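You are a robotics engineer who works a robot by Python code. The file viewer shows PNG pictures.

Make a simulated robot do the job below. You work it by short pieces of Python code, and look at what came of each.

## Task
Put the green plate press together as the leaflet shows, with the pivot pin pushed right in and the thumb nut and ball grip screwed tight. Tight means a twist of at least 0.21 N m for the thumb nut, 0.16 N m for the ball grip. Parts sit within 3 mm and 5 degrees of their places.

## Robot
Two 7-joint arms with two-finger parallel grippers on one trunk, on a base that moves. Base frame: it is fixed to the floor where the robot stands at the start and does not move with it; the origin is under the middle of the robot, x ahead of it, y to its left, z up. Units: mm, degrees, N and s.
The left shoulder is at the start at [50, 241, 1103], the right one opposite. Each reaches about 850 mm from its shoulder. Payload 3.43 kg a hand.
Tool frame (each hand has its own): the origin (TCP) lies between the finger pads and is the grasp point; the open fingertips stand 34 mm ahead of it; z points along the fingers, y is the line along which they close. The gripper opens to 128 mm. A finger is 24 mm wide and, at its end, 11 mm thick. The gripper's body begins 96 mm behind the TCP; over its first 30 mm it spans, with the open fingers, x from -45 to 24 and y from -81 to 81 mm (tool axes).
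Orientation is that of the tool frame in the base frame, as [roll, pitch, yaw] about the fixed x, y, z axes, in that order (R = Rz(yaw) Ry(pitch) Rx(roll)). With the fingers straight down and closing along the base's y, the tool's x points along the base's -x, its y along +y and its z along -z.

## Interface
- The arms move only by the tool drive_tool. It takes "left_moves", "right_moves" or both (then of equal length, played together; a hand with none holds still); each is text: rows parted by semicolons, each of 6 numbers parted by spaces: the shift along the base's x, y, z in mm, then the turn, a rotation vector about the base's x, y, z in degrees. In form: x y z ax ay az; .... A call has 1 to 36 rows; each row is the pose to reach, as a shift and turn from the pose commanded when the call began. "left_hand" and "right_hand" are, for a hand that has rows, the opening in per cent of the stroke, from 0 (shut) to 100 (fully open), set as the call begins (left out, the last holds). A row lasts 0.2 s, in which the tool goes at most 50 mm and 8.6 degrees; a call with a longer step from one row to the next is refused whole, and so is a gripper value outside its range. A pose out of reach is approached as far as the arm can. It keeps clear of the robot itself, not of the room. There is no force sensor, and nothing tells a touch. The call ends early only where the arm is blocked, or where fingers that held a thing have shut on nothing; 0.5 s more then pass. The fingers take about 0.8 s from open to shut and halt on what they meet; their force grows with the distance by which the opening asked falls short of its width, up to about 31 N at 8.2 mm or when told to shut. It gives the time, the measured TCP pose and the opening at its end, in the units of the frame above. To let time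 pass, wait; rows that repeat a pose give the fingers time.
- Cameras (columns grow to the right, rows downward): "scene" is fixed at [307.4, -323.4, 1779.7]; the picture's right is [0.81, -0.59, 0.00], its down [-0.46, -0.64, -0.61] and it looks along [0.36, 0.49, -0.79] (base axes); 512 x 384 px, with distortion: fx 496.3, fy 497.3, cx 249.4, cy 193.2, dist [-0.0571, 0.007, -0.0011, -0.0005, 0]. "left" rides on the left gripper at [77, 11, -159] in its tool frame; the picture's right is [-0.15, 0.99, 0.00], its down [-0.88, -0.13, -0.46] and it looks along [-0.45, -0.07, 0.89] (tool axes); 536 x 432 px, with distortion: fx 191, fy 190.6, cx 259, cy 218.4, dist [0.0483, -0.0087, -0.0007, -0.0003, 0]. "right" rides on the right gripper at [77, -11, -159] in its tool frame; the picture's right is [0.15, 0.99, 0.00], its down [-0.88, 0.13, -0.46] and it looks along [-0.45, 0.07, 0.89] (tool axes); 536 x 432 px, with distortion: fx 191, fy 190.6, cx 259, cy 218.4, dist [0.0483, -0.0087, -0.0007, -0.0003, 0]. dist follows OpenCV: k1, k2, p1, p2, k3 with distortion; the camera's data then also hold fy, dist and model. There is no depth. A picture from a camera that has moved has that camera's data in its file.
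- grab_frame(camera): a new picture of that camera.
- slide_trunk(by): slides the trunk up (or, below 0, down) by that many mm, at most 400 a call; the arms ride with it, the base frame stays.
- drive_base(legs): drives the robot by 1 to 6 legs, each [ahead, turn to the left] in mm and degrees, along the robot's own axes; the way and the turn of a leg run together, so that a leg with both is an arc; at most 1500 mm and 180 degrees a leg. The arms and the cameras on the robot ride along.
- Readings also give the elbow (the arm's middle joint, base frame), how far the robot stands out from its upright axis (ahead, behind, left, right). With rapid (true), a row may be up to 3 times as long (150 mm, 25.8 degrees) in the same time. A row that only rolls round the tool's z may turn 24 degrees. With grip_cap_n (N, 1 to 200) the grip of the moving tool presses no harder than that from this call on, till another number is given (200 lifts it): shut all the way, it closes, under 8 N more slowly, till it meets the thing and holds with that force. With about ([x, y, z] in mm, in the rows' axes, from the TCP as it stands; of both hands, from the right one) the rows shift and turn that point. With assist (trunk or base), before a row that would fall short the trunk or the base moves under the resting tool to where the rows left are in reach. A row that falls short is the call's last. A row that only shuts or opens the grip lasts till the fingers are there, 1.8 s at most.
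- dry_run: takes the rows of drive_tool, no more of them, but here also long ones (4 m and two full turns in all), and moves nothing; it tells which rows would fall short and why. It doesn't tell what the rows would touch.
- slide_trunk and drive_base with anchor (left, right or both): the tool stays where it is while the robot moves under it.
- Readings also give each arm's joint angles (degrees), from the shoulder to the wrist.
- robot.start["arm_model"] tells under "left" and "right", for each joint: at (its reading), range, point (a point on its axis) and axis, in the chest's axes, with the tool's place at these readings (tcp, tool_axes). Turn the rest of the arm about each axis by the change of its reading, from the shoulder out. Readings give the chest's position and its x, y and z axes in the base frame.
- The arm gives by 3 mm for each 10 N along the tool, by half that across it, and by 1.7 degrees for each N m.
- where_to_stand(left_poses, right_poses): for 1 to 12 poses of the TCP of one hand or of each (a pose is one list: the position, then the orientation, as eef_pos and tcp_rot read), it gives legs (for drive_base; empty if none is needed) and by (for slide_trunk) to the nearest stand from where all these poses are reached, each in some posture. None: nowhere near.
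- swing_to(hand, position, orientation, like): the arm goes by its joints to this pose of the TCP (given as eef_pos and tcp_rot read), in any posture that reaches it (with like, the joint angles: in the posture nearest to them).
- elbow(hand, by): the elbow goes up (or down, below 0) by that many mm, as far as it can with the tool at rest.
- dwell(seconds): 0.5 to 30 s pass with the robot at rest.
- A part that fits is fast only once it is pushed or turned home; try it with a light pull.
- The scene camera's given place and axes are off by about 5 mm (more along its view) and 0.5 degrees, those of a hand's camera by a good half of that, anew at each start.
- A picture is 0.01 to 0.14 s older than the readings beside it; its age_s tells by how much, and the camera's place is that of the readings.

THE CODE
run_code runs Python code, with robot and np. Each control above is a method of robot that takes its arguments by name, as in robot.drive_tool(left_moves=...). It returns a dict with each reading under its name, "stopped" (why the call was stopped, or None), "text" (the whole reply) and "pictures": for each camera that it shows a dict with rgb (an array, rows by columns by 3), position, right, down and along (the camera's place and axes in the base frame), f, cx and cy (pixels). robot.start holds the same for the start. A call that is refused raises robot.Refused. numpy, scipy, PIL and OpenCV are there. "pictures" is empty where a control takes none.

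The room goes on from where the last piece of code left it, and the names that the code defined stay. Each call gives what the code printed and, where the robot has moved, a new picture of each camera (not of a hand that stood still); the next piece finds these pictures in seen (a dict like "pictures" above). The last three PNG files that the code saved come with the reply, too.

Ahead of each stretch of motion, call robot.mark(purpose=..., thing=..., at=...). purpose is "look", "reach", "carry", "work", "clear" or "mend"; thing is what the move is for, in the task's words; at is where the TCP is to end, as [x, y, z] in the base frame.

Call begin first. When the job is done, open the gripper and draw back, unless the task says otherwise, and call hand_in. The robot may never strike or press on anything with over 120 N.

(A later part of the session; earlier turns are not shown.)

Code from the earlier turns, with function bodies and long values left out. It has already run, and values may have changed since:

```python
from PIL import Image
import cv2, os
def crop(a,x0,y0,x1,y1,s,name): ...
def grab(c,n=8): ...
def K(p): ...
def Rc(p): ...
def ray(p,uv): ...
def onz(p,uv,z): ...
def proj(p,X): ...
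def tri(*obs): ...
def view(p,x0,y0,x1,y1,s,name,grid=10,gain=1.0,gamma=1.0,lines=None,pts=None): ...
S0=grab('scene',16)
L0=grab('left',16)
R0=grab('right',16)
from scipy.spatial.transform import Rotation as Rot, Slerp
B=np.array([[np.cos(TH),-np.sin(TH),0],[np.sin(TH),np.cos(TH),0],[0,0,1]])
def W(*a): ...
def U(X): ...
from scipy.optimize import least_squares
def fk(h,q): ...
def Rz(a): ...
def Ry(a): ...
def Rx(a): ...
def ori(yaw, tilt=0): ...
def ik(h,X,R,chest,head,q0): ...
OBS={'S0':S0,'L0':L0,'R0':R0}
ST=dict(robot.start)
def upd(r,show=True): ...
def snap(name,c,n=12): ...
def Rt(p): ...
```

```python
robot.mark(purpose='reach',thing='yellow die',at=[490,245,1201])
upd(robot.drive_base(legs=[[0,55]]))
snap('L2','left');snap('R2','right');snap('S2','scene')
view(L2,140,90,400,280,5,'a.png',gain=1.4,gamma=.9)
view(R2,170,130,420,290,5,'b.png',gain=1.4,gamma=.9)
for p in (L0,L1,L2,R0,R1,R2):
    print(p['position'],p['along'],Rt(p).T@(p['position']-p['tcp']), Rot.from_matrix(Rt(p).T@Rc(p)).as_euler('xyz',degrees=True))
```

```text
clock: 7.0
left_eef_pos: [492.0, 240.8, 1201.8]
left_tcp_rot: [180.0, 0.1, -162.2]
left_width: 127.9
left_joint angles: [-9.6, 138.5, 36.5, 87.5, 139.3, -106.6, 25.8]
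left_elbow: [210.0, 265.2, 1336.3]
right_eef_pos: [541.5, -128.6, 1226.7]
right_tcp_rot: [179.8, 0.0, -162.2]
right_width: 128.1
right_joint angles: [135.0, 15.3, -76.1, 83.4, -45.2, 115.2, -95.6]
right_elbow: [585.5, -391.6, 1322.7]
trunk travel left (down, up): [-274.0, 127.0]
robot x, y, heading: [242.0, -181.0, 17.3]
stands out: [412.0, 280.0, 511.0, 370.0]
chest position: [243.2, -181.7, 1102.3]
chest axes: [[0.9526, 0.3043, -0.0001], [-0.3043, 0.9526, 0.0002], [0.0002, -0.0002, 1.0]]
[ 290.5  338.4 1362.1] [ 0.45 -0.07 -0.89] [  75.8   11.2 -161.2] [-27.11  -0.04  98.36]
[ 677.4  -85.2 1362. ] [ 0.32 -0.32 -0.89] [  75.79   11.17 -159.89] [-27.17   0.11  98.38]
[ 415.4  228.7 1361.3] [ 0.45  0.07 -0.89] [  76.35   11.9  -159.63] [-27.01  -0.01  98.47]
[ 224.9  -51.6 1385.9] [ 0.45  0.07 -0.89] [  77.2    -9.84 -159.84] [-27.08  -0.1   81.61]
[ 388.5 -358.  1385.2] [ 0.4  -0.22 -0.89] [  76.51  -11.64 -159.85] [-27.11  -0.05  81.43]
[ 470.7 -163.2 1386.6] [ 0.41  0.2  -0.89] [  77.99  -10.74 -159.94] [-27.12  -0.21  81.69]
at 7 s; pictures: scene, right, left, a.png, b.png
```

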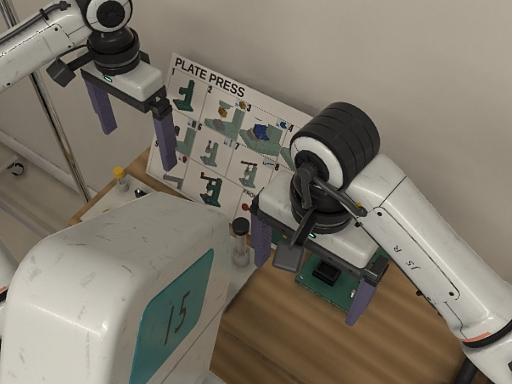

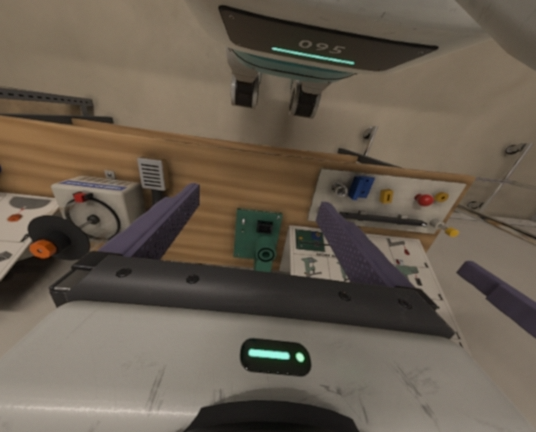

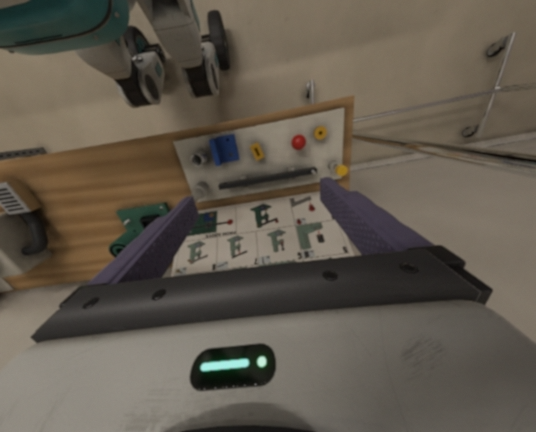

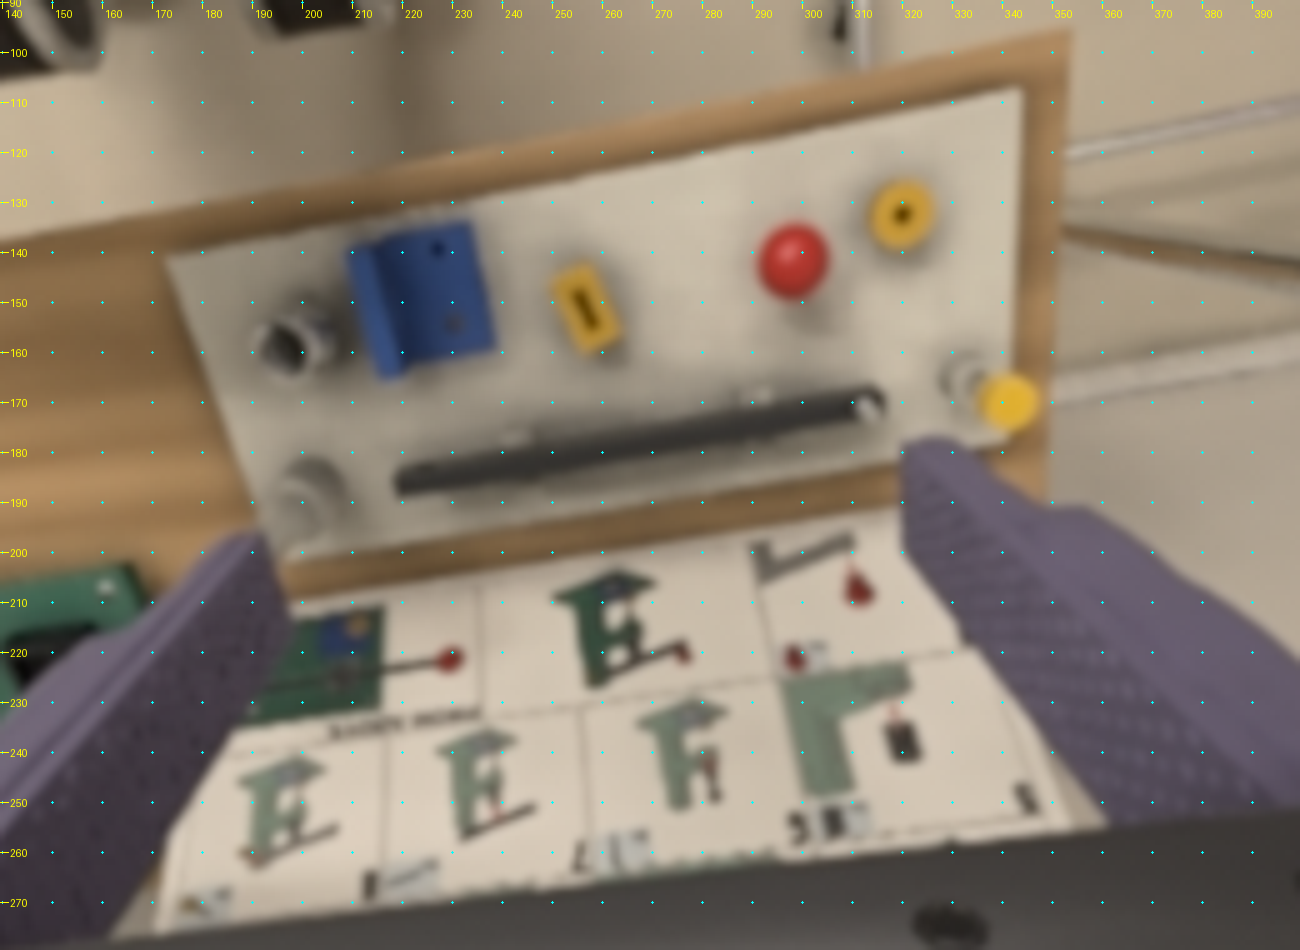

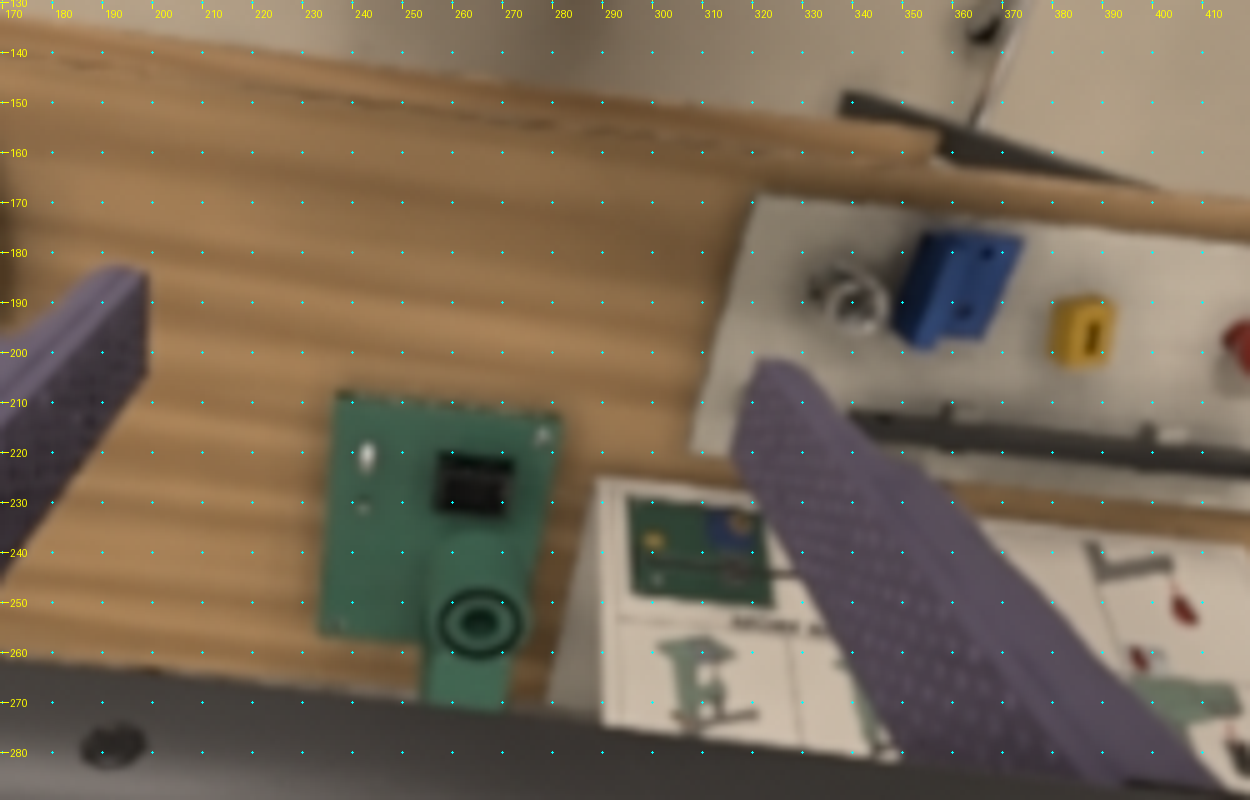

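```python
def toolpts(p,X): return p['tcp']+np.atleast_2d(np.array(X,float))@Rt(p).T
def fingers(p,w=None):
    w=p.get('w',128) if w is None else w
    return [toolpts(p,[(12,s*w/2,0),(12,s*w/2,34),(-12,s*w/2,34),(-12,s*w/2,0)]) for s in (-1,1)]+[toolpts(p,[(12,s*w/2,34),(12,s*(w/2+11),34)]) for s in (-1,1)]
view(L1,160,160,360,260,7,'a.png',gain=1.5,lines=fingers(L1))
view(R2,160,160,360,260,7,'b.png',gain=1.5,lines=fingers(R2))
view(L2,20,160,510,360,3,'c.png',grid=20,gain=1.7,lines=fingers(L2)+[toolpts(L2,[(24,-75,-96),(24,0,-96),(24,75,-96)])])
```

```text
at 7 s; pictures: a.png, b.png, c.png
```

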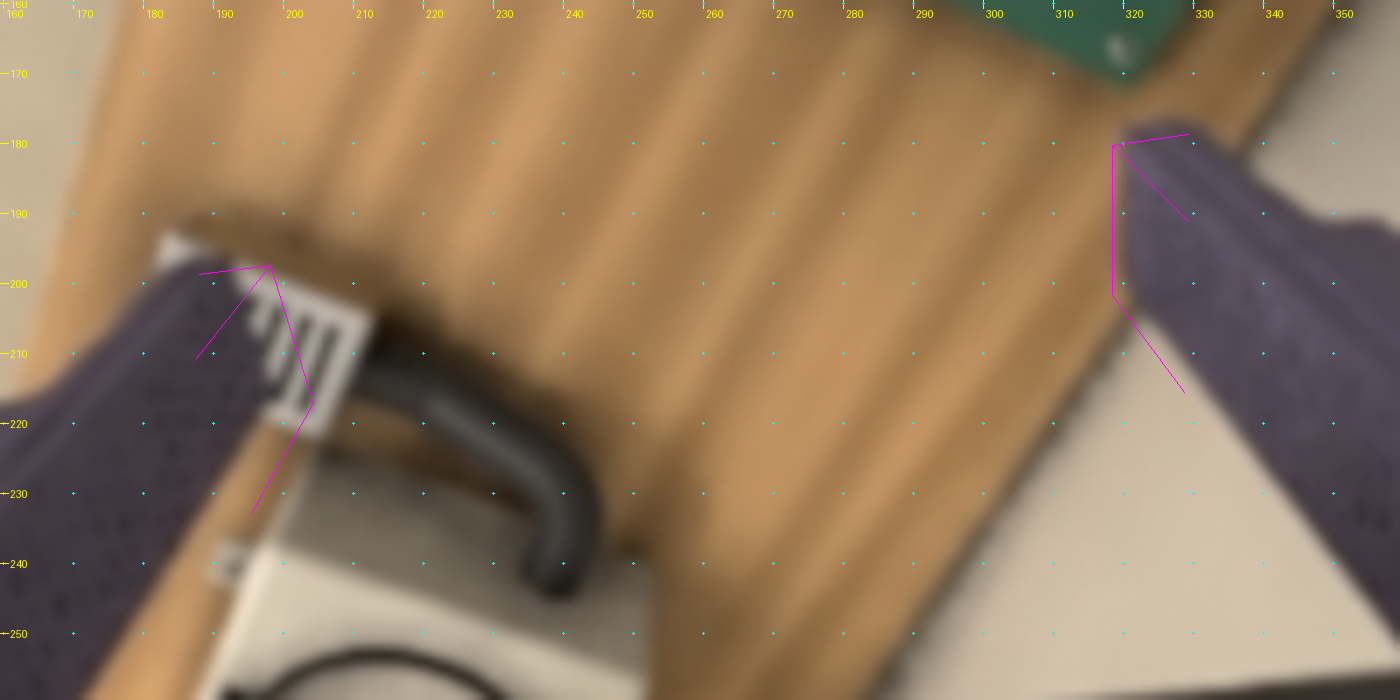

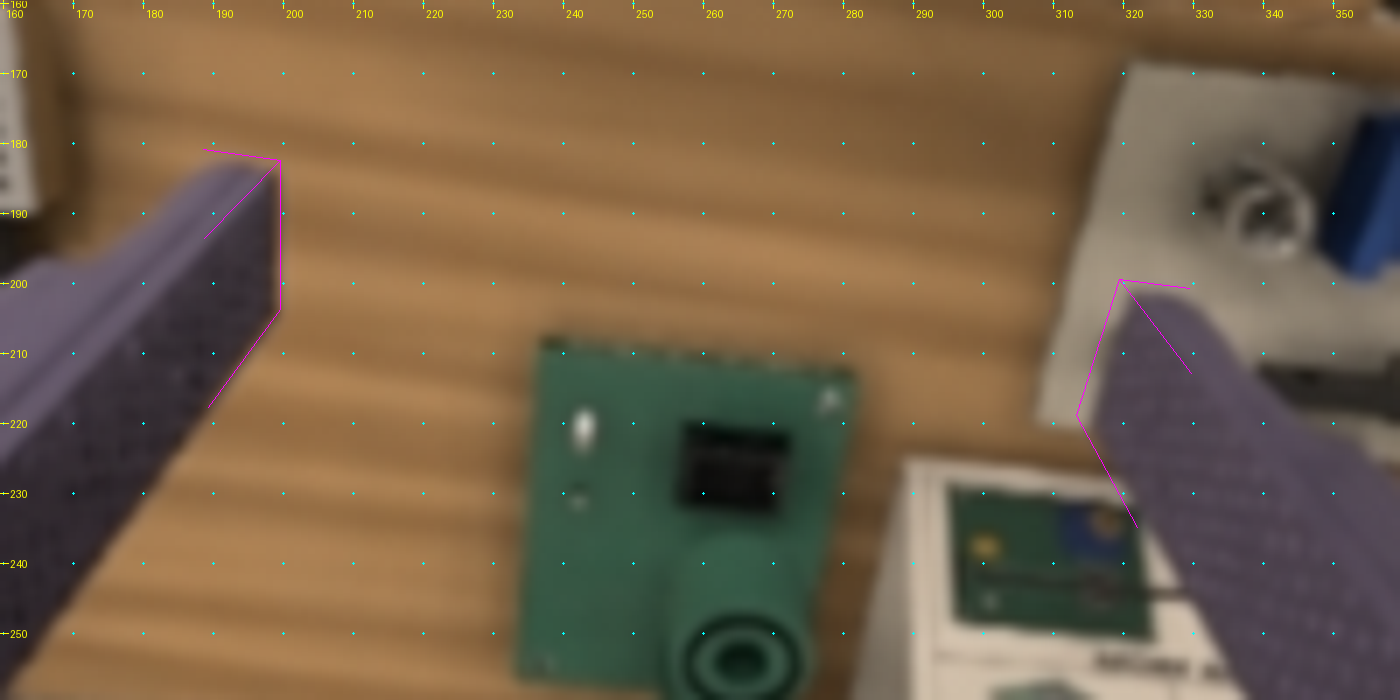

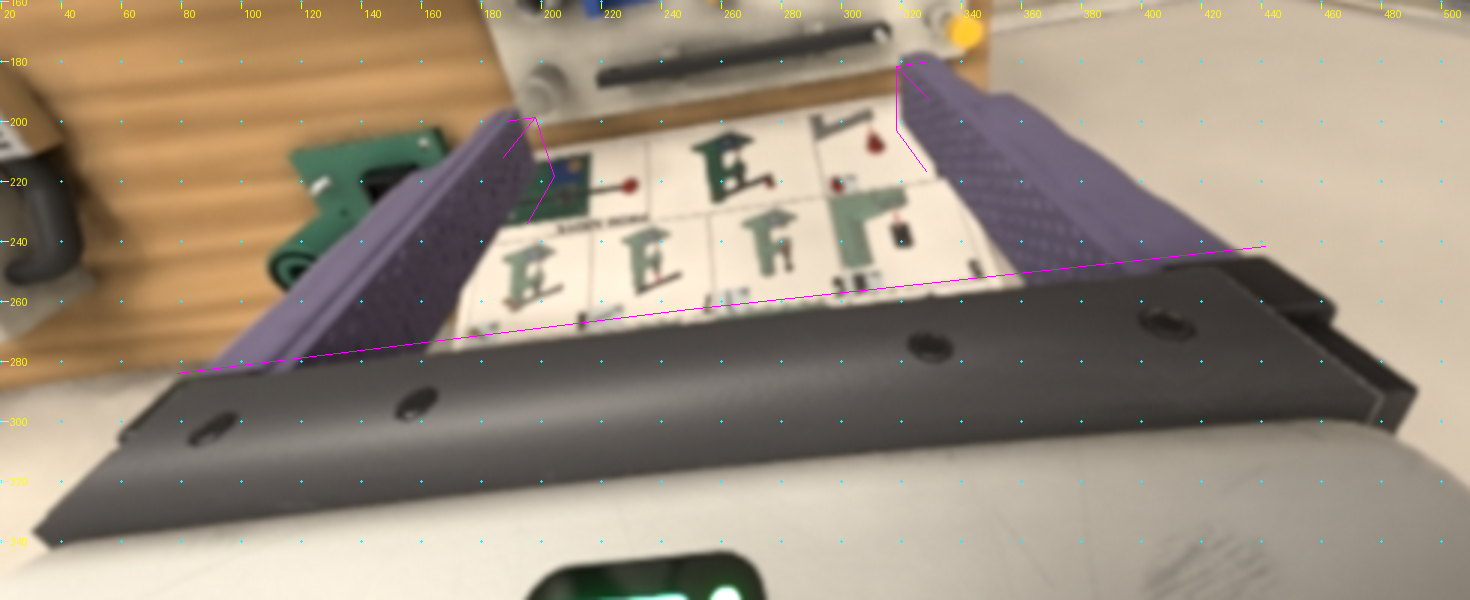

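```python
S0['cam']='scene';L0['cam']='left';R0['cam']='right';L0['w']=R0['w']=128
def blob(p,uv,r=8,sign=-1,ch=None):
    a=p['rgb'].mean(2) if ch is None else ch(p['rgb'])
    u,v=uv
    for it in range(4):
        yy,xx=np.mgrid[0:a.shape[0],0:a.shape[1]];d=np.hypot(xx-u,yy-v)
        bg=np.median(a[(d>r-1)&(d<r+1)]);w=np.clip(sign*(a-bg),0,None)*(d<r);w=np.clip(w-.3*w.max(),0,.4*w.max())
        u,v=(w*xx).sum()/w.sum(),(w*yy).sum()/w.sum()
    return round(u,2),round(v,2)
scl=[blob(L2,q,12) for q in [(90.3,302),(158.3,294),(329.7,275.3),(408.5,267.5)]]
scr=[blob(R2,q,11) for q in [(123.1,272.3),(192.3,278.7),(343.7,295.7),(404.3,303.1)]]
print(np.array(scl),np.array(scr))
F={}
def add(n,**k): F.setdefault(n,{}).update(k)
add('nut',S0=(107.4,213.5),L0=(279.7,173.9),R0=(393,218.3),L2=(320.1,132.3))
add('ball',S0=(126.5,219),L0=(263,187.8),R0=(376.2,225.7),L2=(298.3,141.7))
add('pintop',S0=(117.7,170),L0=(307.6,202.8),R0=(413,248.7),L2=(341.8,170.1))
add('trayFL',S0=(79.3,218.5),L0=(293.5,146.8),R0=(412.3,200),L2=(344.2,106.7))
add('trayBL',S0=(127.5,173),L0=(315.8,201),L2=(341.6,177.7))
add('trayFR',S0=(220.5,313.3),R0=(274.5,223.3),L2=(172.5,140.8),R2=(321,168.2),R1=(448.2,68.3))
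add('trayBR',S0=(265,255.5),R0=(281,262.7),L1=(314.8,28),R1=(478.7,124.3),R2=(307.5,220))
add('die',S0=(161.5,240.2),L0=(231.7,204.8),L2=(256.8,151),R2=(388.2,197))
add('fbig',S0=(185,259.9),L0=(212,211.7),L2=(230.5,154),R2=(362.5,192.2))
add('fsmall',S0=(174.7,271.7),L2=(227,139.2),R2=(367,180.2))
add('fc1',S0=(165.2,271),L0=(209,196),L2=(233.6,133.4),R2=(374.2,176.8))
add('fc2',S0=(183.5,250.4),L0=(221,212.3),L2=(239.2,159))
add('screwFL',S0=(301.7,276.3),L1=(288.9,81.7),R1=(441.5,154),R2=(278,216.6),L2=(160.8,206.7))
add('screwBR',S0=(385.4,249.9),L1=(320,166.3),R1=(425.5,221))
add('ring',S0=(335.9,236.5),L1=(308.7,105.9),R1=(491.2,192.9),R2=(265.6,254.3))
add('baseBR',S0=(392.6,249.3),L1=(321.3,172.7),R1=(422.5,225.2),R2=(232.8,256.8))
add('leafBR',S0=(292.3,259.3),L1=(310.7,67.7),R1=(457.5,149.3),R2=(288.5,224.8))
add('leafTR',S0=(344.3,131.3),L1=(502,87.2))
add('lf_knob',S0=(244.7,206.5),L0=(229.3,264.7),L2=(229.5,221.2))
add('lf_nut',S0=(260,230.2),L2=(211.2,214.5),R1=(511.6,122),R2=(317.7,234))
add('lf_pin',S0=(284.6,235.8),L1=(335.7,46.9),R1=(493.2,145),R2=(300.3,237.7))
add('forkLBo',S0=(363.9,162.1),L1=(416.3,132.6))
add('forkRBo',S0=(383.3,171.6),L1=(392,162.8))
add('forkRBi',S0=(377.2,168.6),L1=(399.5,153.3))
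add('forkLBi',S0=(369.7,165),L1=(408.3,143))
add('forkLFo',S0=(354,174.7),L1=(390.5,116.8))
add('forkRFo',S0=(373.3,185.5),L1=(367.3,148.8))
add('studtop',S0=(353.3,290.5),L1=(275,137.8))
add('doweltop',S0=(360,280),L1=(288,144.2),R1=(413.9,198.5),R2=(242.2,231.2))
# tool-fixed observations: (view, kind, args, uv)
TF=[('L2','tip',(1,-1),(192.3,196.2)),('L2','tip',(-1,-1),(198.8,215.5)),('L2','tip',(1,1),(319.8,178.2)),('L2','tip',(-1,1),(320,199.7)),
    ('R2','tip',(1,-1),(199.3,184)),('R2','tip',(-1,-1),(199.3,205)),('R2','tip',(1,1),(321.5,201.3)),('R2','tip',(-1,1),(315.3,220.5))]
TF+=[('L2','scr',i,scl[i]) for i in range(4)]+[('R2','scr',i,scr[i]) for i in range(4)]
MOUNT={}
def mounts():
    for c in ('left','right'):
        ps=[p for p in OBS.values() if p['cam']==c]
        MOUNT[c]=(np.mean([Rt(p).T@(p['position']-p['tcp']) for p in ps],0),Rot.from_matrix([Rt(p).T@Rc(p) for p in ps]).mean().as_matrix())
def toolpose(p,wc=.6):
    t,R=MOUNT[p['cam']];Rcam=Rot.from_matrix(Rc(p)).as_matrix();R1_=Rcam@R.T;X1=p['position']-R1_@t
    return wc*X1+(1-wc)*p['tcp'],Rot.from_matrix([R1_,Rt(p)]).mean(weights=[wc,1-wc]).as_matrix()
CAL={c:np.zeros(6) for c in('scene','left','right')};VP={};PT={}
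def rv(a): return cv2.Rodrigues(np.radians(np.array(a,float)))[0]
def cam(p,cal=None,vp=None):
    cal=CAL if cal is None else cal;d=cal[p['cam']];q=dict(p)
    if p['cam']=='scene':
        X=p['position']+d[:3];R=Rot.from_matrix(Rc(p)).as_matrix()@rv(d[3:])
    else:
        T,Rtl=p['_tp'] if '_tp' in p else toolpose(p)
        if vp is not None: T=T+vp[:3];Rtl=Rtl@rv(vp[3:])
        t,Rm=MOUNT[p['cam']];X=T+Rtl@(t+d[:3]);R=Rtl@Rm@rv(d[3:]);q['tcp']=T;q['Rt']=Rtl
    q['position']=X;q['right'],q['down'],q['along']=R.T;return q
def C(n): return cam(OBS[n],vp=VP.get(n))
def toolpts(p,X): return p['tcp']+np.atleast_2d(np.array(X,float))@(p['Rt'] if 'Rt' in p else Rt(p)).T
G0=np.array([11.5,34,0,24,-101,33,60.]);GS=np.array([.7,1,.5,1,5,5,5]);G=G0.copy()
def BA(verbose=True):
    global G
    mounts()
    for p in OBS.values():
        if p['cam']!='scene': p['_tp']=toolpose(p)
    names=[n for n in F if len(F[n])>1];views=sorted({v for n in names for v in F[n]}|{t[0] for t in TF});hv=[v for v in views if OBS[v]['cam']!='scene']
    X0=[PT[n] if n in PT else tri(*[(C(v),uv) for v,uv in F[n].items()])[0] for n in names]
    x0=np.r_[CAL['scene'],CAL['left'],CAL['right'],G,np.ravel([VP.get(v,np.zeros(6)) for v in hv]),np.ravel(X0)]
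    byv={v:[(i,F[n][v]) for i,n in enumerate(names) if v in F[n]] for v in views}
    def unp(x): return dict(scene=x[:6],left=x[6:12],right=x[12:18]),x[18:25],dict(zip(hv,x[25:25+6*len(hv)].reshape(-1,6))),x[25+6*len(hv):].reshape(-1,3)
    def f(x,rep=False):
        cal,g,vp,X=unp(x);r=[];cs={v:cam(OBS[v],cal,vp.get(v)) for v in views}
        for v in views:
            if not byv[v]: continue
            e=proj(cs[v],X[[i for i,_ in byv[v]]])-np.array([uv for _,uv in byv[v]]);r.append(e.ravel()/.35)
            if rep: print(v,'rms %.2f'%np.sqrt((e**2).mean()),[(names[i],e[k].round(1).tolist()) for k,(i,_) in enumerate(byv[v]) if abs(e[k]).max()>.7])
        for v,k,a,uv in TF:
            Xt=(a[0]*g[0],a[1]*(OBS[v]['w']/2+g[2]),g[1]) if k=='tip' else (g[3],[-g[6],-g[5],g[5],g[6]][a],g[4])
            e=proj(cs[v],toolpts(cs[v],Xt))[0]-uv;r.append(e/.5)
            if rep and abs(e).max()>.7: print(v,k,a,e)
        r+=[cal['scene']/[5,5,7,.5,.5,.5],cal['left']/[3,3,4,.3,.3,.3],cal['right']/[3,3,4,.3,.3,.3],(g-G0)/GS]+[vp[v]/[.35,.35,.35,.06,.06,.06] for v in hv]
        return np.concatenate(r)
    s=least_squares(f,x0,loss='soft_l1',f_scale=2.5,max_nfev=12)
    cal,g,vp,X=unp(s.x);CAL.update(cal);VP.update(vp);PT.update(dict(zip(names,X)));G=g
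    sd=np.sqrt(np.diag(np.linalg.inv(s.jac.T@s.jac)));sc_,_,_,sX=unp(sd)
    if verbose:
        f(s.x,True)
        for c in cal: print(c,cal[c],sc_[c])
        print(g)
        for n,x,e in zip(names,X,sX): print(n,U(x).round(1),e.round(1))
BA()
```

```text
[[ 91.34 301.61]
 [158.93 292.61]
 [329.6  274.51]
 [408.24 267.93]] [[123.7  271.15]
 [192.56 278.1 ]
 [343.37 295.49]
 [403.55 302.84]]
L0 rms 0.27 []
L1 rms 0.44 [('screwFL', [-1.3, -0.6]), ('ring', [-0.3, 0.9]), ('leafBR', [0.1, 0.9]), ('studtop', [-0.5, -0.9])]
L2 rms 0.35 [('fc2', [0.3, -0.7])]
R0 rms 0.36 [('trayFR', [-0.7, 0.7])]
R1 rms 0.24 [('leafBR', [0.7, -0.2])]
R2 rms 0.31 []
S0 rms 0.46 [('trayFL', [-0.8, -0.8]), ('fc2', [-1.3, 0.7]), ('lf_knob', [-0.5, 0.8]), ('lf_nut', [0.9, 0.7]), ('studtop', [-0.8, -0.6])]
L2 tip (1, -1) [3.11 1.22]
L2 tip (-1, -1) [2.78 1.21]
L2 tip (1, 1) [-1.51  2.68]
L2 tip (-1, 1) [-1.85  2.14]
R2 tip (1, 1) [-1.63  0.12]
R2 tip (-1, 1) [-1.45 -0.24]
L2 scr 0 [ 7.21 -0.65]
L2 scr 1 [7.26 0.37]
L2 scr 2 [0.74 1.26]
L2 scr 3 [0.19 0.88]
R2 scr 0 [-13.43   0.66]
R2 scr 1 [-6.85  0.82]
R2 scr 2 [0.57 0.87]
R2 scr 3 [5.19 1.56]
scene [-0.02 -0.13  0.32 -0.12 -0.03 -0.3 ] [3.17 2.35 2.47 0.19 0.16 0.09]
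left [ 0.57  1.46  2.24 -0.51  0.13 -0.36] [0.95 0.71 1.54 0.12 0.15 0.1 ]
right [ 2.24 -1.24 -0.09  0.02  0.13 -0.  ] [0.79 0.53 1.5  0.11 0.1  0.08]
[  11.69   33.86    0.86   20.55 -103.73   32.06   59.42]
nut [520.4 207.5 884.9] [1.1 1.3 2.5]
ball [529.2 155.8 896. ] [1.1 1.1 2.4]
pintop [601.1 239.2 933.1] [1.3 1.4 2.5]
trayFL [481.3 264.4 866.7] [1.1 1.4 2.7]
trayBL [640.8 264.7 865.9] [1.5 1.8 3.2]
trayFR [ 481.5 -134.1  867.1] [0.9 0.9 2.1]
trayBR [ 641.4 -133.4  865.9] [1.1 1.2 2.3]
die [534.   59.9 889.3] [1.  1.  2.2]
fbig [531.1  -4.8 875.4] [1.  1.  2.3]
fsmall [498.1  -5.7 878. ] [1.  1.2 2.7]
fc1 [488.5  13.3 871.7] [0.9 1.  2.3]
fc2 [545.1  14.4 874. ] [1.4 1.1 2.9]
screwFL [ 634.3 -225.6  879.2] [1.2 1.1 2.3]
screwBR [ 793.5 -339.2  872.2] [1.9 1.3 3.1]
ring [ 671.9 -262.6 1015.6] [1.  0.8 2. ]
baseBR [ 806.6 -351.8  868.4] [2.  1.2 3.1]
leafBR [ 668.1 -184.6  860. ] [1.2 1.3 2.8]
leafTR [ 813.3 -186.  1126.5] [3.4 3.7 5.1]
lf_knob [691.4 -43.3 911.4] [1.5 1.2 2.6]
lf_nut [677.6 -96.8 883.1] [1.3 1.4 2.4]
lf_pin [ 688.5 -149.7  897. ] [1.2 1.3 2.5]
forkLBo [ 789.3 -242.7 1099.8] [3.9 3.  6.4]
forkRBo [ 792.9 -281.1 1094.8] [3.6 2.  5.6]
forkRBi [ 792.1 -268.5 1095.9] [4.  2.5 6.4]
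forkLBi [ 793.2 -253.9 1094.9] [3.9 2.8 6.4]
forkLFo [ 744.  -244.4 1109.4] [2.1 1.8 4.3]
forkRFo [ 748.2 -281.2 1101.1] [2.3 1.4 4.3]
studtop [ 656.2 -326.7  900.1] [1.5 1.1 3.7]
doweltop [ 693.1 -328.   883.2] [1.4 1.  2.7]
at 7 s; pictures: none, as the robot has not moved
```

```python
import types
def gn(f,x0,it=8,c=2.5,npri=0):
    x=x0.copy()
    for k in range(it):
        r=f(x);J=np.array([(f(x+1e-3*e)-r)/1e-3 for e in np.eye(len(x))]).T
        w=np.ones(len(r)) if k<2 else (1+(r/c)**2)**-.25
        dx=np.linalg.lstsq(J*w[:,None],-r*w,rcond=None)[0];x=x+dx
        if k>2 and abs(dx).max()<.02: break
    return types.SimpleNamespace(x=x,jac=J*w[:,None],fun=f(x))
def BA(verbose=True,show=None):
    global G
    mounts()
    for p in OBS.values():
        if p['cam']!='scene': p['_tp']=toolpose(p)
    names=[n for n in F if len(F[n])>1];views=sorted({v for n in names for v in F[n]}|{t[0] for t in TF});hv=[v for v in views if OBS[v]['cam']!='scene']
    X0=[PT[n] if n in PT else tri(*[(C(v),uv) for v,uv in F[n].items()])[0] for n in names]
    x0=np.r_[CAL['scene'],CAL['left'],CAL['right'],G,np.ravel([VP.get(v,np.zeros(6)) for v in hv]),np.ravel(X0)]
    byv={v:[(i,F[n][v]) for i,n in enumerate(names) if v in F[n]] for v in views}
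    def unp(x): return dict(scene=x[:6],left=x[6:12],right=x[12:18]),x[18:25],dict(zip(hv,x[25:25+6*len(hv)].reshape(-1,6))),x[25+6*len(hv):].reshape(-1,3)
    def f(x,rep=False):
        cal,g,vp,X=unp(x);r=[];cs={v:cam(OBS[v],cal,vp.get(v)) for v in views}
        for v in views:
            if not byv[v]: continue
            e=proj(cs[v],X[[i for i,_ in byv[v]]])-np.array([uv for _,uv in byv[v]]);r.append(e.ravel()/.35)
            if rep: print(v,'rms %.2f'%np.sqrt((e**2).mean()),[(names[i],e[k].round(1).tolist()) for k,(i,_) in enumerate(byv[v]) if abs(e[k]).max()>.7],vp[v] if v in vp else '')
        for v,k,a,uv in TF:
            Xt=(a[0]*g[0],a[1]*(OBS[v]['w']/2+g[2]),g[1]) if k=='tip' else (g[3],[-g[6],-g[5],g[5],g[6]][a],g[4])
            e=proj(cs[v],toolpts(cs[v],Xt))[0]-uv;r.append(e/.5)
            if rep and abs(e).max()>.7: print(v,k,a,e)
        r+=[cal['scene']/[6,6,9,.5,.5,.5],cal['left']/[4,3,7,.3,.3,.3],cal['right']/[4,3,7,.3,.3,.3],(g-G0)/GS]+[vp[v]/[.35,.35,.35,.06,.06,.06] for v in hv]
        return np.concatenate(r)
    s=gn(f,x0)
    cal,g,vp,X=unp(s.x);CAL.update(cal);VP.update(vp);PT.update(dict(zip(names,X)));G=g
    sd=np.sqrt(np.diag(np.linalg.inv(s.jac.T@s.jac)));sc_,_,_,sX=unp(sd)
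    if verbose:
        f(s.x,True)
        for c in cal: print(c,cal[c],sc_[c])
        print(g)
        for n,x,e in zip(names,X,sX):
            if show is None or any(n.startswith(k) for k in show): print(n,U(x).round(1),e.round(1))
BA()
```

```text
L0 rms 0.18 [] [ 0.1  -0.04  0.04  0.01 -0.02  0.  ]
L1 rms 0.16 [] [ 0.02 -0.13 -0.02  0.02 -0.01  0.01]
L2 rms 0.16 [] [-0.31  0.19  0.08 -0.04  0.04  0.  ]
R0 rms 0.23 [] [ 0.1  -0.03 -0.1   0.03 -0.01  0.01]
R1 rms 0.19 [] [ 0.07  0.01  0.09 -0.04 -0.01  0.  ]
R2 rms 0.23 [] [-0.01  0.02 -0.08 -0.01  0.02  0.  ]
S0 rms 0.17 [] 
scene [ 3.15 -0.94 -2.21 -0.28  0.04  0.02] [3.23 2.21 2.42 0.18 0.15 0.08]
left [-5.19  0.96 10.29 -0.35  0.16 -0.17] [0.62 0.3  1.44 0.1  0.09 0.07]
right [ 0.59 -1.23  4.11 -0.03 -0.07 -0.02] [0.68 0.27 1.46 0.09 0.07 0.07]
[  11.44   33.79    0.1    22.97 -102.93   28.72   52.42]
nut [526.1 208.6 872.8] [0.9 1.  2.3]
ball [535.2 156.6 883.8] [0.9 0.9 2.2]
pintop [606.6 239.7 923.2] [1.  1.2 2.3]
trayFL [486.7 266.  854. ] [0.9 1.1 2.4]
trayBL [647.2 265.2 855. ] [1.3 1.6 3. ]
trayFR [ 485.2 -134.1  854.9] [0.7 0.7 1.9]
trayBR [ 644.9 -135.3  855.7] [0.9 1.  2.2]
die [538.9  60.1 879.6] [0.8 0.8 2.1]
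fbig [536.3  -4.6 864.6] [0.8 0.8 2.1]
fsmall [502.7  -4.2 863.5] [0.8 0.9 2.3]
fc1 [493.4  13.6 861.2] [0.8 0.8 2. ]
fc2 [552.3  13.8 861.3] [0.9 0.8 2.3]
screwFL [ 640.3 -226.9  865.5] [0.9 0.7 2. ]
screwBR [ 796.  -342.9  865. ] [1.7 1.  2.9]
ring [ 674.7 -265.4 1008.2] [0.8 0.7 1.9]
baseBR [ 809.6 -355.1  860.2] [1.8 1.  2.9]
leafBR [ 671.6 -186.6  849.4] [1.  1.1 2.5]
leafTR [ 822.  -187.6 1112.3] [2.7 3.  4.1]
lf_knob [699.6 -43.8 899.2] [1.2 0.9 2.2]
lf_nut [683.3 -95.9 870.9] [1.  1.  2.1]
lf_pin [ 691.4 -152.   888. ] [1.  1.1 2.3]
forkLBo [ 794.1 -246.4 1089.5] [3.5 2.8 5.9]
forkRBo [ 796.  -285.5 1086.8] [3.5 2.  5.5]
forkRBi [ 795.9 -272.6 1086.9] [3.7 2.3 5.9]
forkLBi [ 797.1 -258.2 1085.7] [3.8 2.6 6.1]
forkLFo [ 748.5 -248.3 1099.3] [1.9 1.7 4.1]
forkRFo [ 751.9 -285.4 1092.1] [2.1 1.3 4. ]
studtop [ 661.7 -331.5  884.9] [1.2 0.8 3.1]
doweltop [ 696.6 -331.2  873.5] [1.2 0.8 2.5]
at 7 s; pictures: none, as the robot has not moved
```

```python
def box(c,dims,yaw,R=None):
    # c: top centre in bench frame
    R=B@Rz(yaw) if R is None else R;a,b,h=dims[0]/2,dims[1]/2,dims[2];c=W(c)
    top=np.array([(a,b,0),(a,-b,0),(-a,-b,0),(-a,b,0),(a,b,0)]);bot=top-[0,0,h]
    Ls=[top]+([bot]+[np.array([top[i],bot[i]]) for i in range(4)] if h else [])
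    return [c+L@R.T for L in Ls]
def circ(c,r,ax=(0,0,1),world=False):
    ax=np.array(ax,float);e1=np.cross(ax,[.3,.5,.7]);e1/=np.linalg.norm(e1);e2=np.cross(ax,e1)
    P=np.array([np.array(c)+r*(np.cos(t)*e1+np.sin(t)*e2) for t in np.linspace(0,2*np.pi,37)])
    return [P if world else P@B.T]
s=C('S0')
for uv in [(161,232),(169.7,235.3),(162.7,248.7),(153.6,245.3)]: print(U(onz(s,uv,877)))
for uv in [(154.6,250.8),(163.8,253.8),(170.5,240)]: print('bot',U(onz(s,uv,855)))
for uv in [(312,270),(332.5,281.5),(341.3,269.7),(321,258.5)]: print('nest',U(onz(s,uv,880)))
for uv in [(317,268.5),(331.8,277.3),(337.5,269.3),(323,261)]: print('pocket',U(onz(s,uv,880)))
for uv in [(311.3,274),(331.7,286.3)]: print('nest bot',U(onz(s,uv,862)))
def multi(vs,X,half,s,name,lines=None,pts=None,gain=1.5,gamma=.8,grid=10):
    ims=[]
    for v in vs:
        p=C(v);u0,v0=proj(p,W(X))[0].round().astype(int)
        view(p,u0-half,v0-half,u0+half,v0+half,s,'/tmp/t.jpg.bmp',gain=gain,gamma=gamma,lines=lines,pts=pts,grid=grid);ims.append(np.array(Image.open('/tmp/t.jpg.bmp')))
    if len(ims)>3:
        if len(ims)%2: ims.append(ims[0]*0)
        h=len(ims)//2;im=np.vstack([np.hstack(ims[:h]),np.hstack(ims[h:])])
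    else: im=np.hstack(ims)
    Image.fromarray(im).save(name)
multi(['S0','L0','L2','R2'],(539,60,870),18,14,'a.png',lines=box((539.3,60.7,878),(34,19,23),13))
multi(['S0','R1','R2'],(675,-265,875),24,10,'b.png',gain=2.5,gamma=.6)
```

```text
[555.11  75.75 877.  ]
[559.32  54.84 877.  ]
[525.23  45.54 877.  ]
[520.64  66.88 877.  ]
bot [519.64  67.66 855.  ]
bot [525.23  46.48 855.  ]
bot [560.16  56.94 855.  ]
nest [ 657.81 -239.9   880.  ]
nest [ 658.47 -287.16  880.  ]
nest [ 692.14 -289.15  880.  ]
nest [ 691.59 -241.82  880.  ]
pocket [ 666.57 -246.62  880.  ]
pocket [ 665.96 -281.43  880.  ]
pocket [ 688.58 -282.26  880.  ]
pocket [ 688.77 -248.17  880.  ]
nest bot [ 658.43 -239.98  862.  ]
nest bot [ 657.53 -288.6   862.  ]
at 7 s; pictures: a.png, b.png
```

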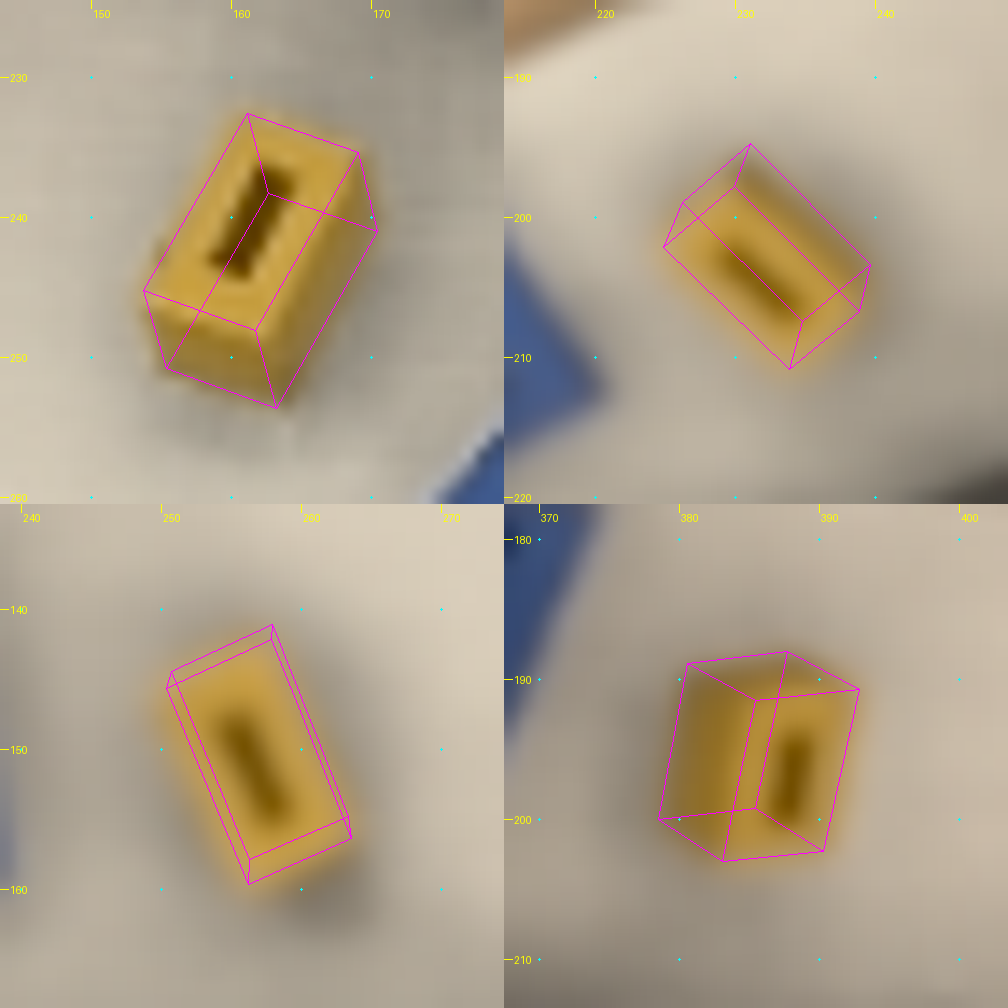

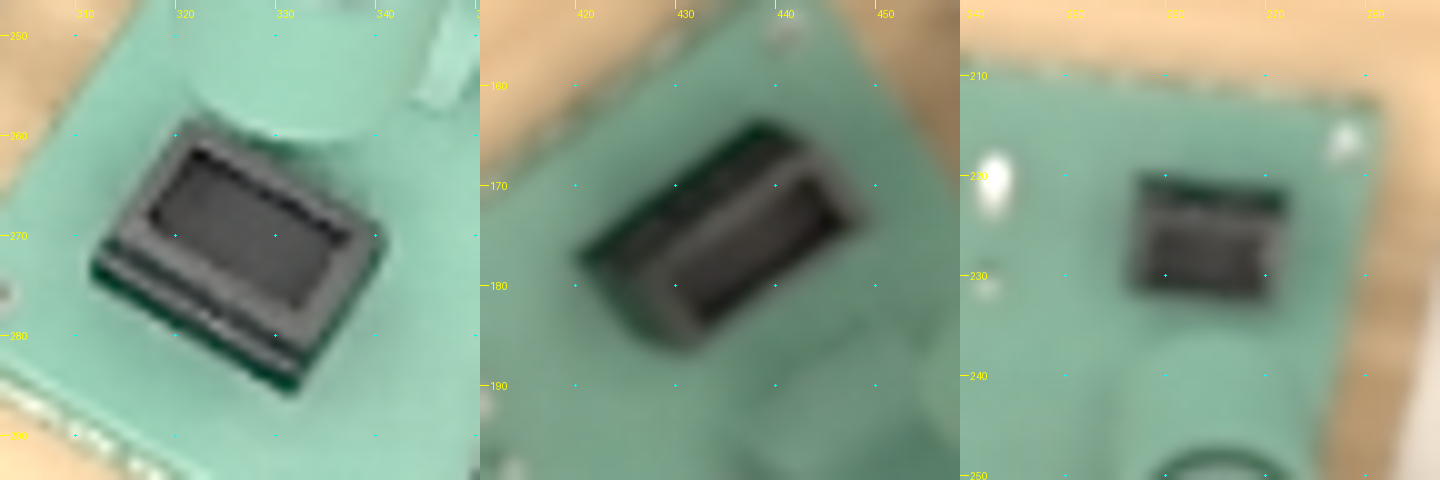

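```python
print('box',U(tri((C('R2'),(151,173)),(C('R1'),(308,226)))[0]),'red',U(tri((C('R2'),(79,197)),(C('L1'),(191,267)))[0]))
multi(['S0','R1','R2','L1'],(675,-265,950),45,6,'a.png',lines=circ((674.7,-265.4,1005),24)+circ((674.7,-265.4,955),24)+box((675,-265,880),(33,47,18),0),gain=2)
CMD={}
def meas(h): return np.array(ST[h+'_eef_pos']),Rot.from_euler('xyz',ST[h+'_tcp_rot'],degrees=True).as_matrix()
for h,v in(('left','L2'),('right','R2')): CMD[h]=(C(v)['tcp'],C(v)['Rt'])
def path(h,wps,step=35,ang=7):
    X0,R0_=CMD[h];out=[]
    for w in wps:
        X,R=np.array(w[0],float),(R0_ if w[1] is None else w[1]);st=w[2] if len(w)>2 else step;an=w[3] if len(w)>3 else ang
        r=Rot.from_matrix(R@R0_.T).as_rotvec()
        n=max(1,int(np.ceil(max(np.linalg.norm(X-X0)/st,np.degrees(np.linalg.norm(r))/an)-1e-6)))
        for i in range(1,n+1): out.append((X0+(X-X0)*i/n,Rot.from_rotvec(r*i/n).as_matrix()@R0_))
        X0,R0_=X,R
    return out
def rows(h,ps):
    X0,R0_=CMD[h]
    return '; '.join(' '.join('%.2f'%a for a in np.r_[X-X0,Rot.from_matrix(R@R0_.T).as_rotvec(degrees=True)]) for X,R in ps)
def report(h):
    X,R=meas(h)
    print(h,'at',U(X).round(1),'err',U(X-CMD[h][0]).round(1),'rot err',U(Rot.from_matrix(R@CMD[h][1].T).as_rotvec(degrees=True)),'w',ST[h+'_width'],'q',ST[h+'_joint angles'],'elbow',U(ST[h+'_elbow']).round(0),'chest',ST['chest position'],'t',ST['clock'])
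def go(left=None,right=None,lw=None,rw=None,dry=False,step=35,ang=7,**kw):
    ps={h:path(h,w,step,ang) for h,w in(('left',left),('right',right)) if w is not None};n=max(map(len,ps.values()))
    for h in ps: ps[h]+=[ps[h][-1]]*(n-len(ps[h]))
    a={h+'_moves':rows(h,ps[h]) for h in ps}
    if dry:
        r=robot.dry_run(**a);print(n,'rows:',r['text']);return r
    if lw is not None:a['left_hand']=lw/1.28
    if rw is not None:a['right_hand']=rw/1.28
    r=robot.drive_tool(**a,**kw);upd(r,False)
    for h in ps: CMD[h]=ps[h][-1];report(h)
    extra=[l for l in r['text'].split('\n') if l.split(':')[0] not in robot.start]
    if r['stopped'] or extra: print('STOPPED' if r['stopped'] else '',r['stopped'],extra)
    return r
def tip(X,R,d=34): return W(X)-R[:,2]*d   # TCP for a fingertip centre at bench point X
Rd=ori(-77,50)
die=np.array([539.3,60.7,878.5]);fwd=Rz(-77)[:,0]
gtip=die+fwd*7+[0,0,-4.5]
pre=tip(gtip,Rd)-Rd[:,2]*25+[0,0,25]
Rp=ori(20,10)
go(left=[(pre+[0,0,70],Rd),(pre,Rd)],right=[(W(470,-560,1100),Rp,20)],dry=True);
```

```text
box [ 546.51 -582.84  872.6 ] red [ 599.29 -711.03  951.7 ]
15 rows: every row is in reach
at 7 s; pictures: scene, a.png
```

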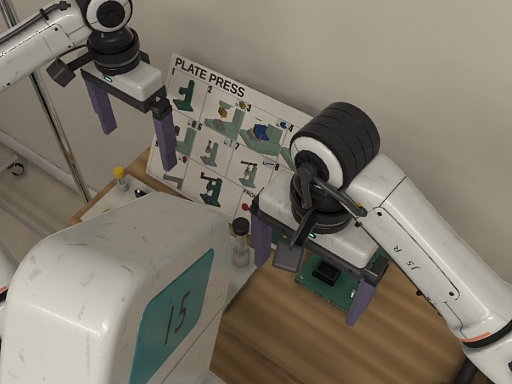

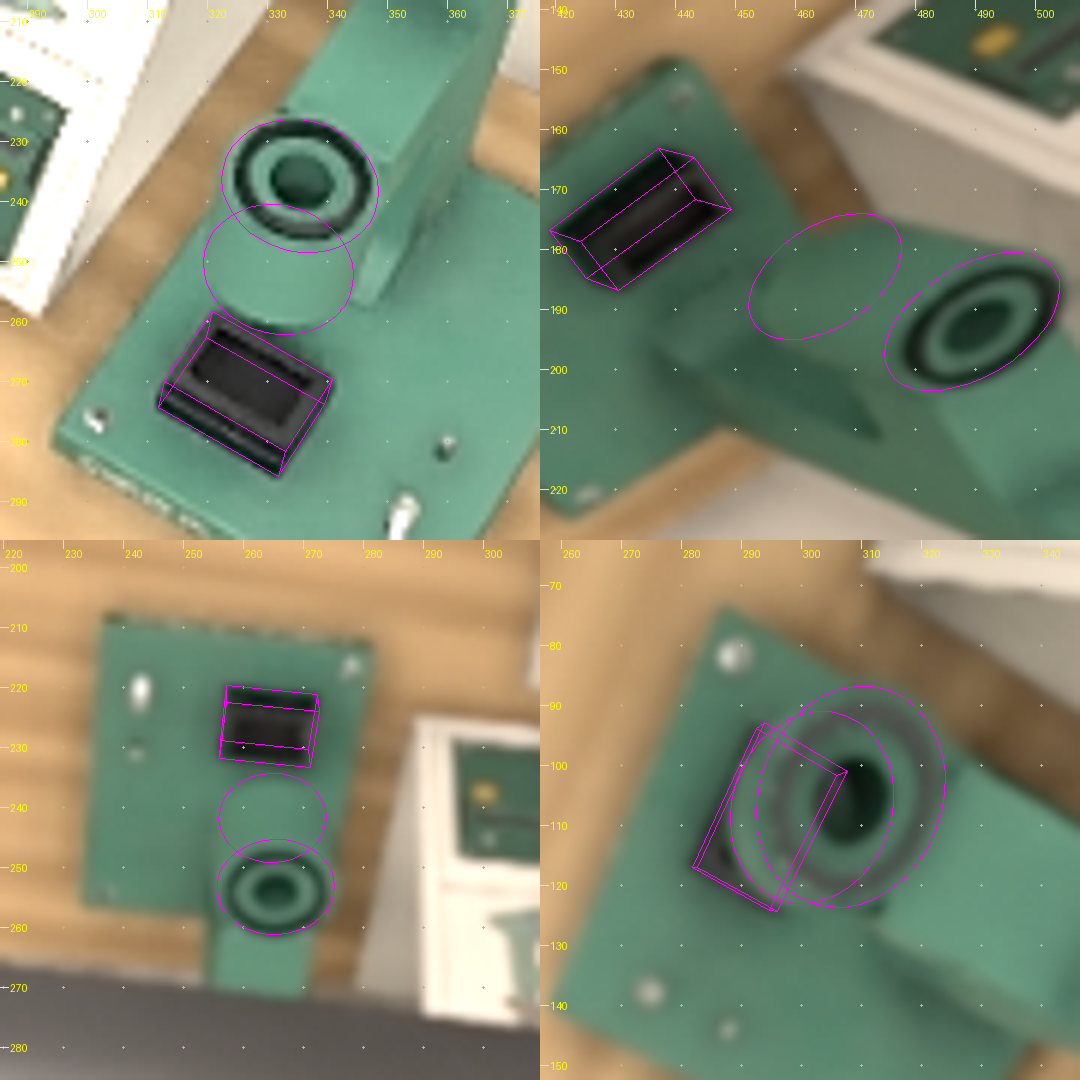

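```python
Rd=ori(-77,45)
pre=tip(gtip,Rd)-Rd[:,2]*15+[0,0,30]
robot.mark(purpose='reach',thing='yellow die',at=tip(gtip,Rd).round(1).tolist())
Rp=ori(-25,0)
a=dict(left=[(pre+[0,0,70],Rd),(pre,Rd,25)],right=[(W(480,-570,1080),Rp,22)])
r=go(**a,dry=True)
if 'every row' in r['text']:
    go(**a,lw=56)
    snap('L3','left');snap('R3','right');snap('S3','scene')
    multi(['L3'],die,50,12,'a.png',lines=box(die,(34,20,23.5),13)+fingers(C('L3')),gain=1.3)
```

```text
16 rows: every row is in reach
left at [534.   87.4 937.9] err [ 0.9 -0.2 -0.7] rot err [-0.08 -0.09  0.17] w 55.7 q [-9.2, 62.7, 32.3, 110.9, 111.6, -96.5, -56.1] elbow [232. 269. 972.] chest [243.0, -181.4, 1102.6] t 10.5
right at [ 479.1 -571.2 1078.2] err [-0.9 -1.2 -1.8] rot err [0.13 0.05 0.2 ] w 128.1 q [135.7, 67.8, -99.4, 116.9, -58.6, 111.0, -103.4] elbow [ 297. -774. 1202.] chest [243.0, -181.4, 1102.6] t 10.5
 None ["left joints allow a turn about the tool's z of: [120.0, -230.0]", "right joints allow a turn about the tool's z of: [280.0, -70.0]"]
at 11 s; pictures: scene, right, left, a.png
```

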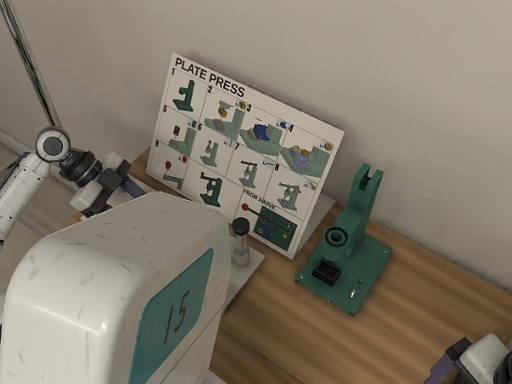

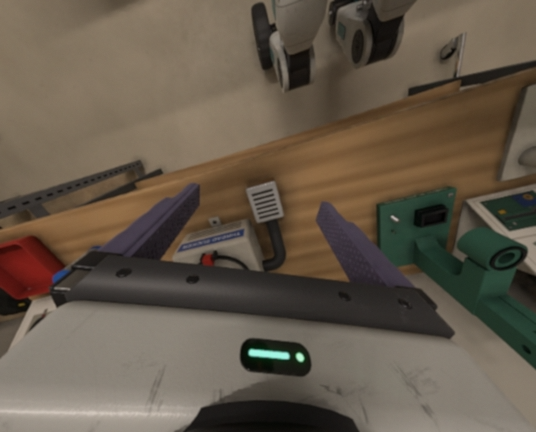

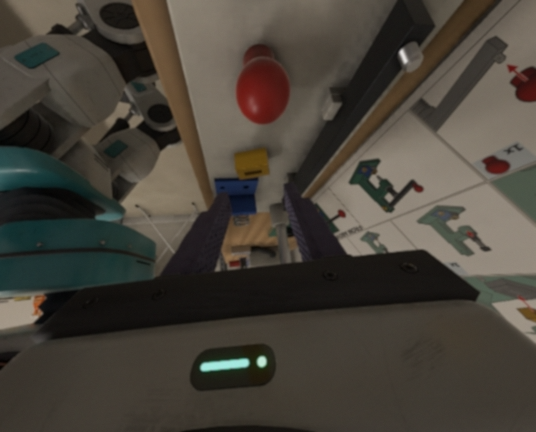

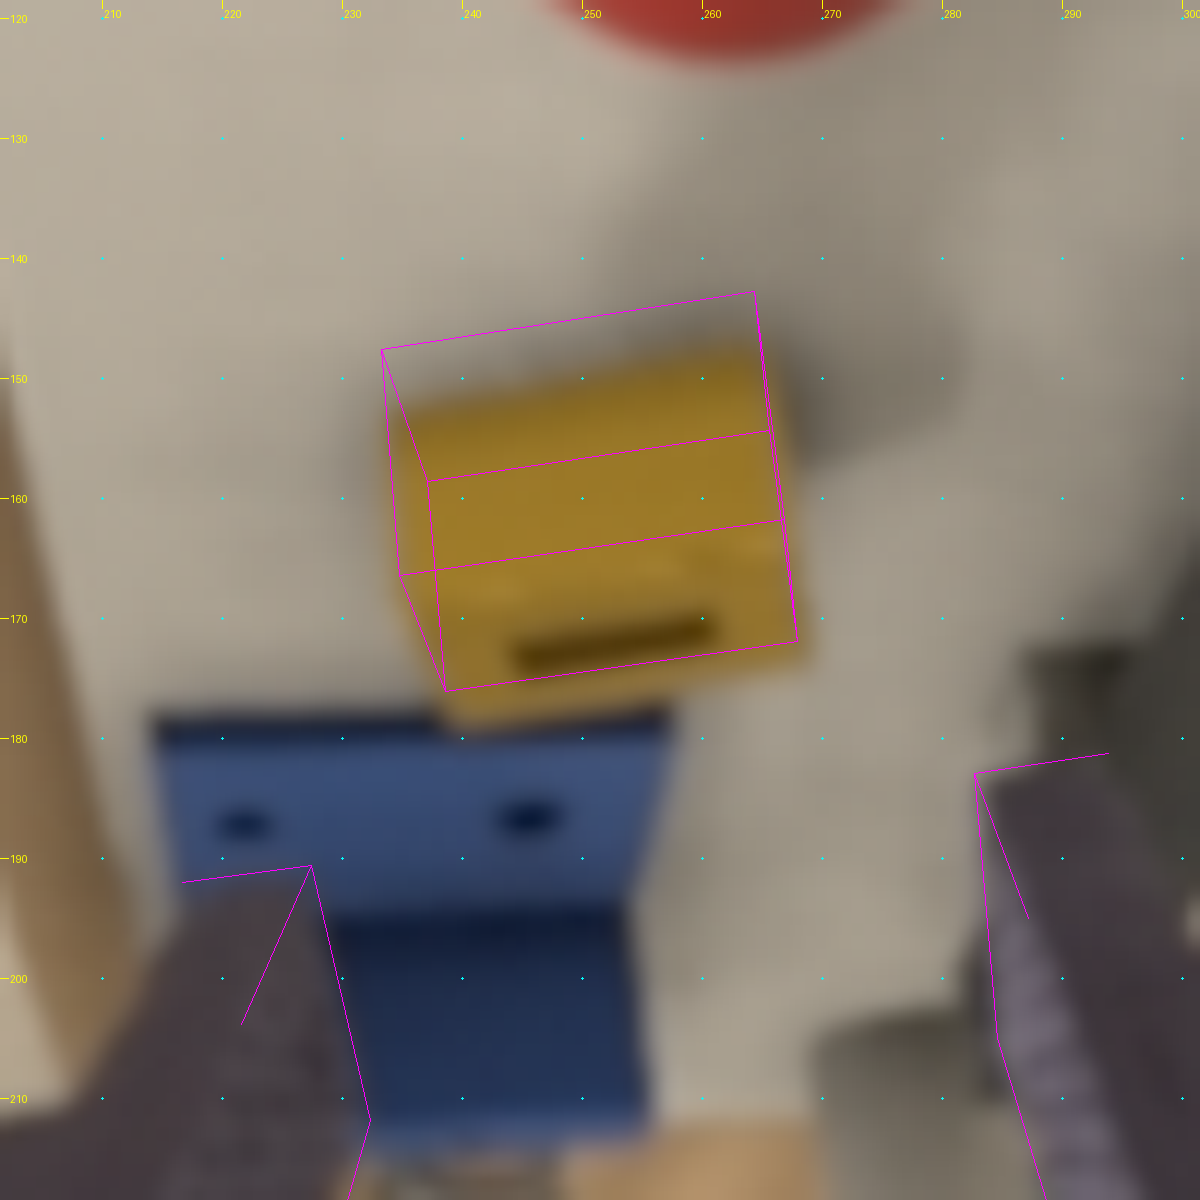

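```python
view(C('L3'),220,0,460,140,5.5,'a.png',gain=1.6)
view(C('L3'),280,130,440,270,8,'b.png',gain=1.6,pts=list(PT.values()))
view(C('R3'),370,170,536,370,6.5,'c.png',gain=1.8,gamma=.8)
```

```text
at 11 s; pictures: a.png, b.png, c.png
```

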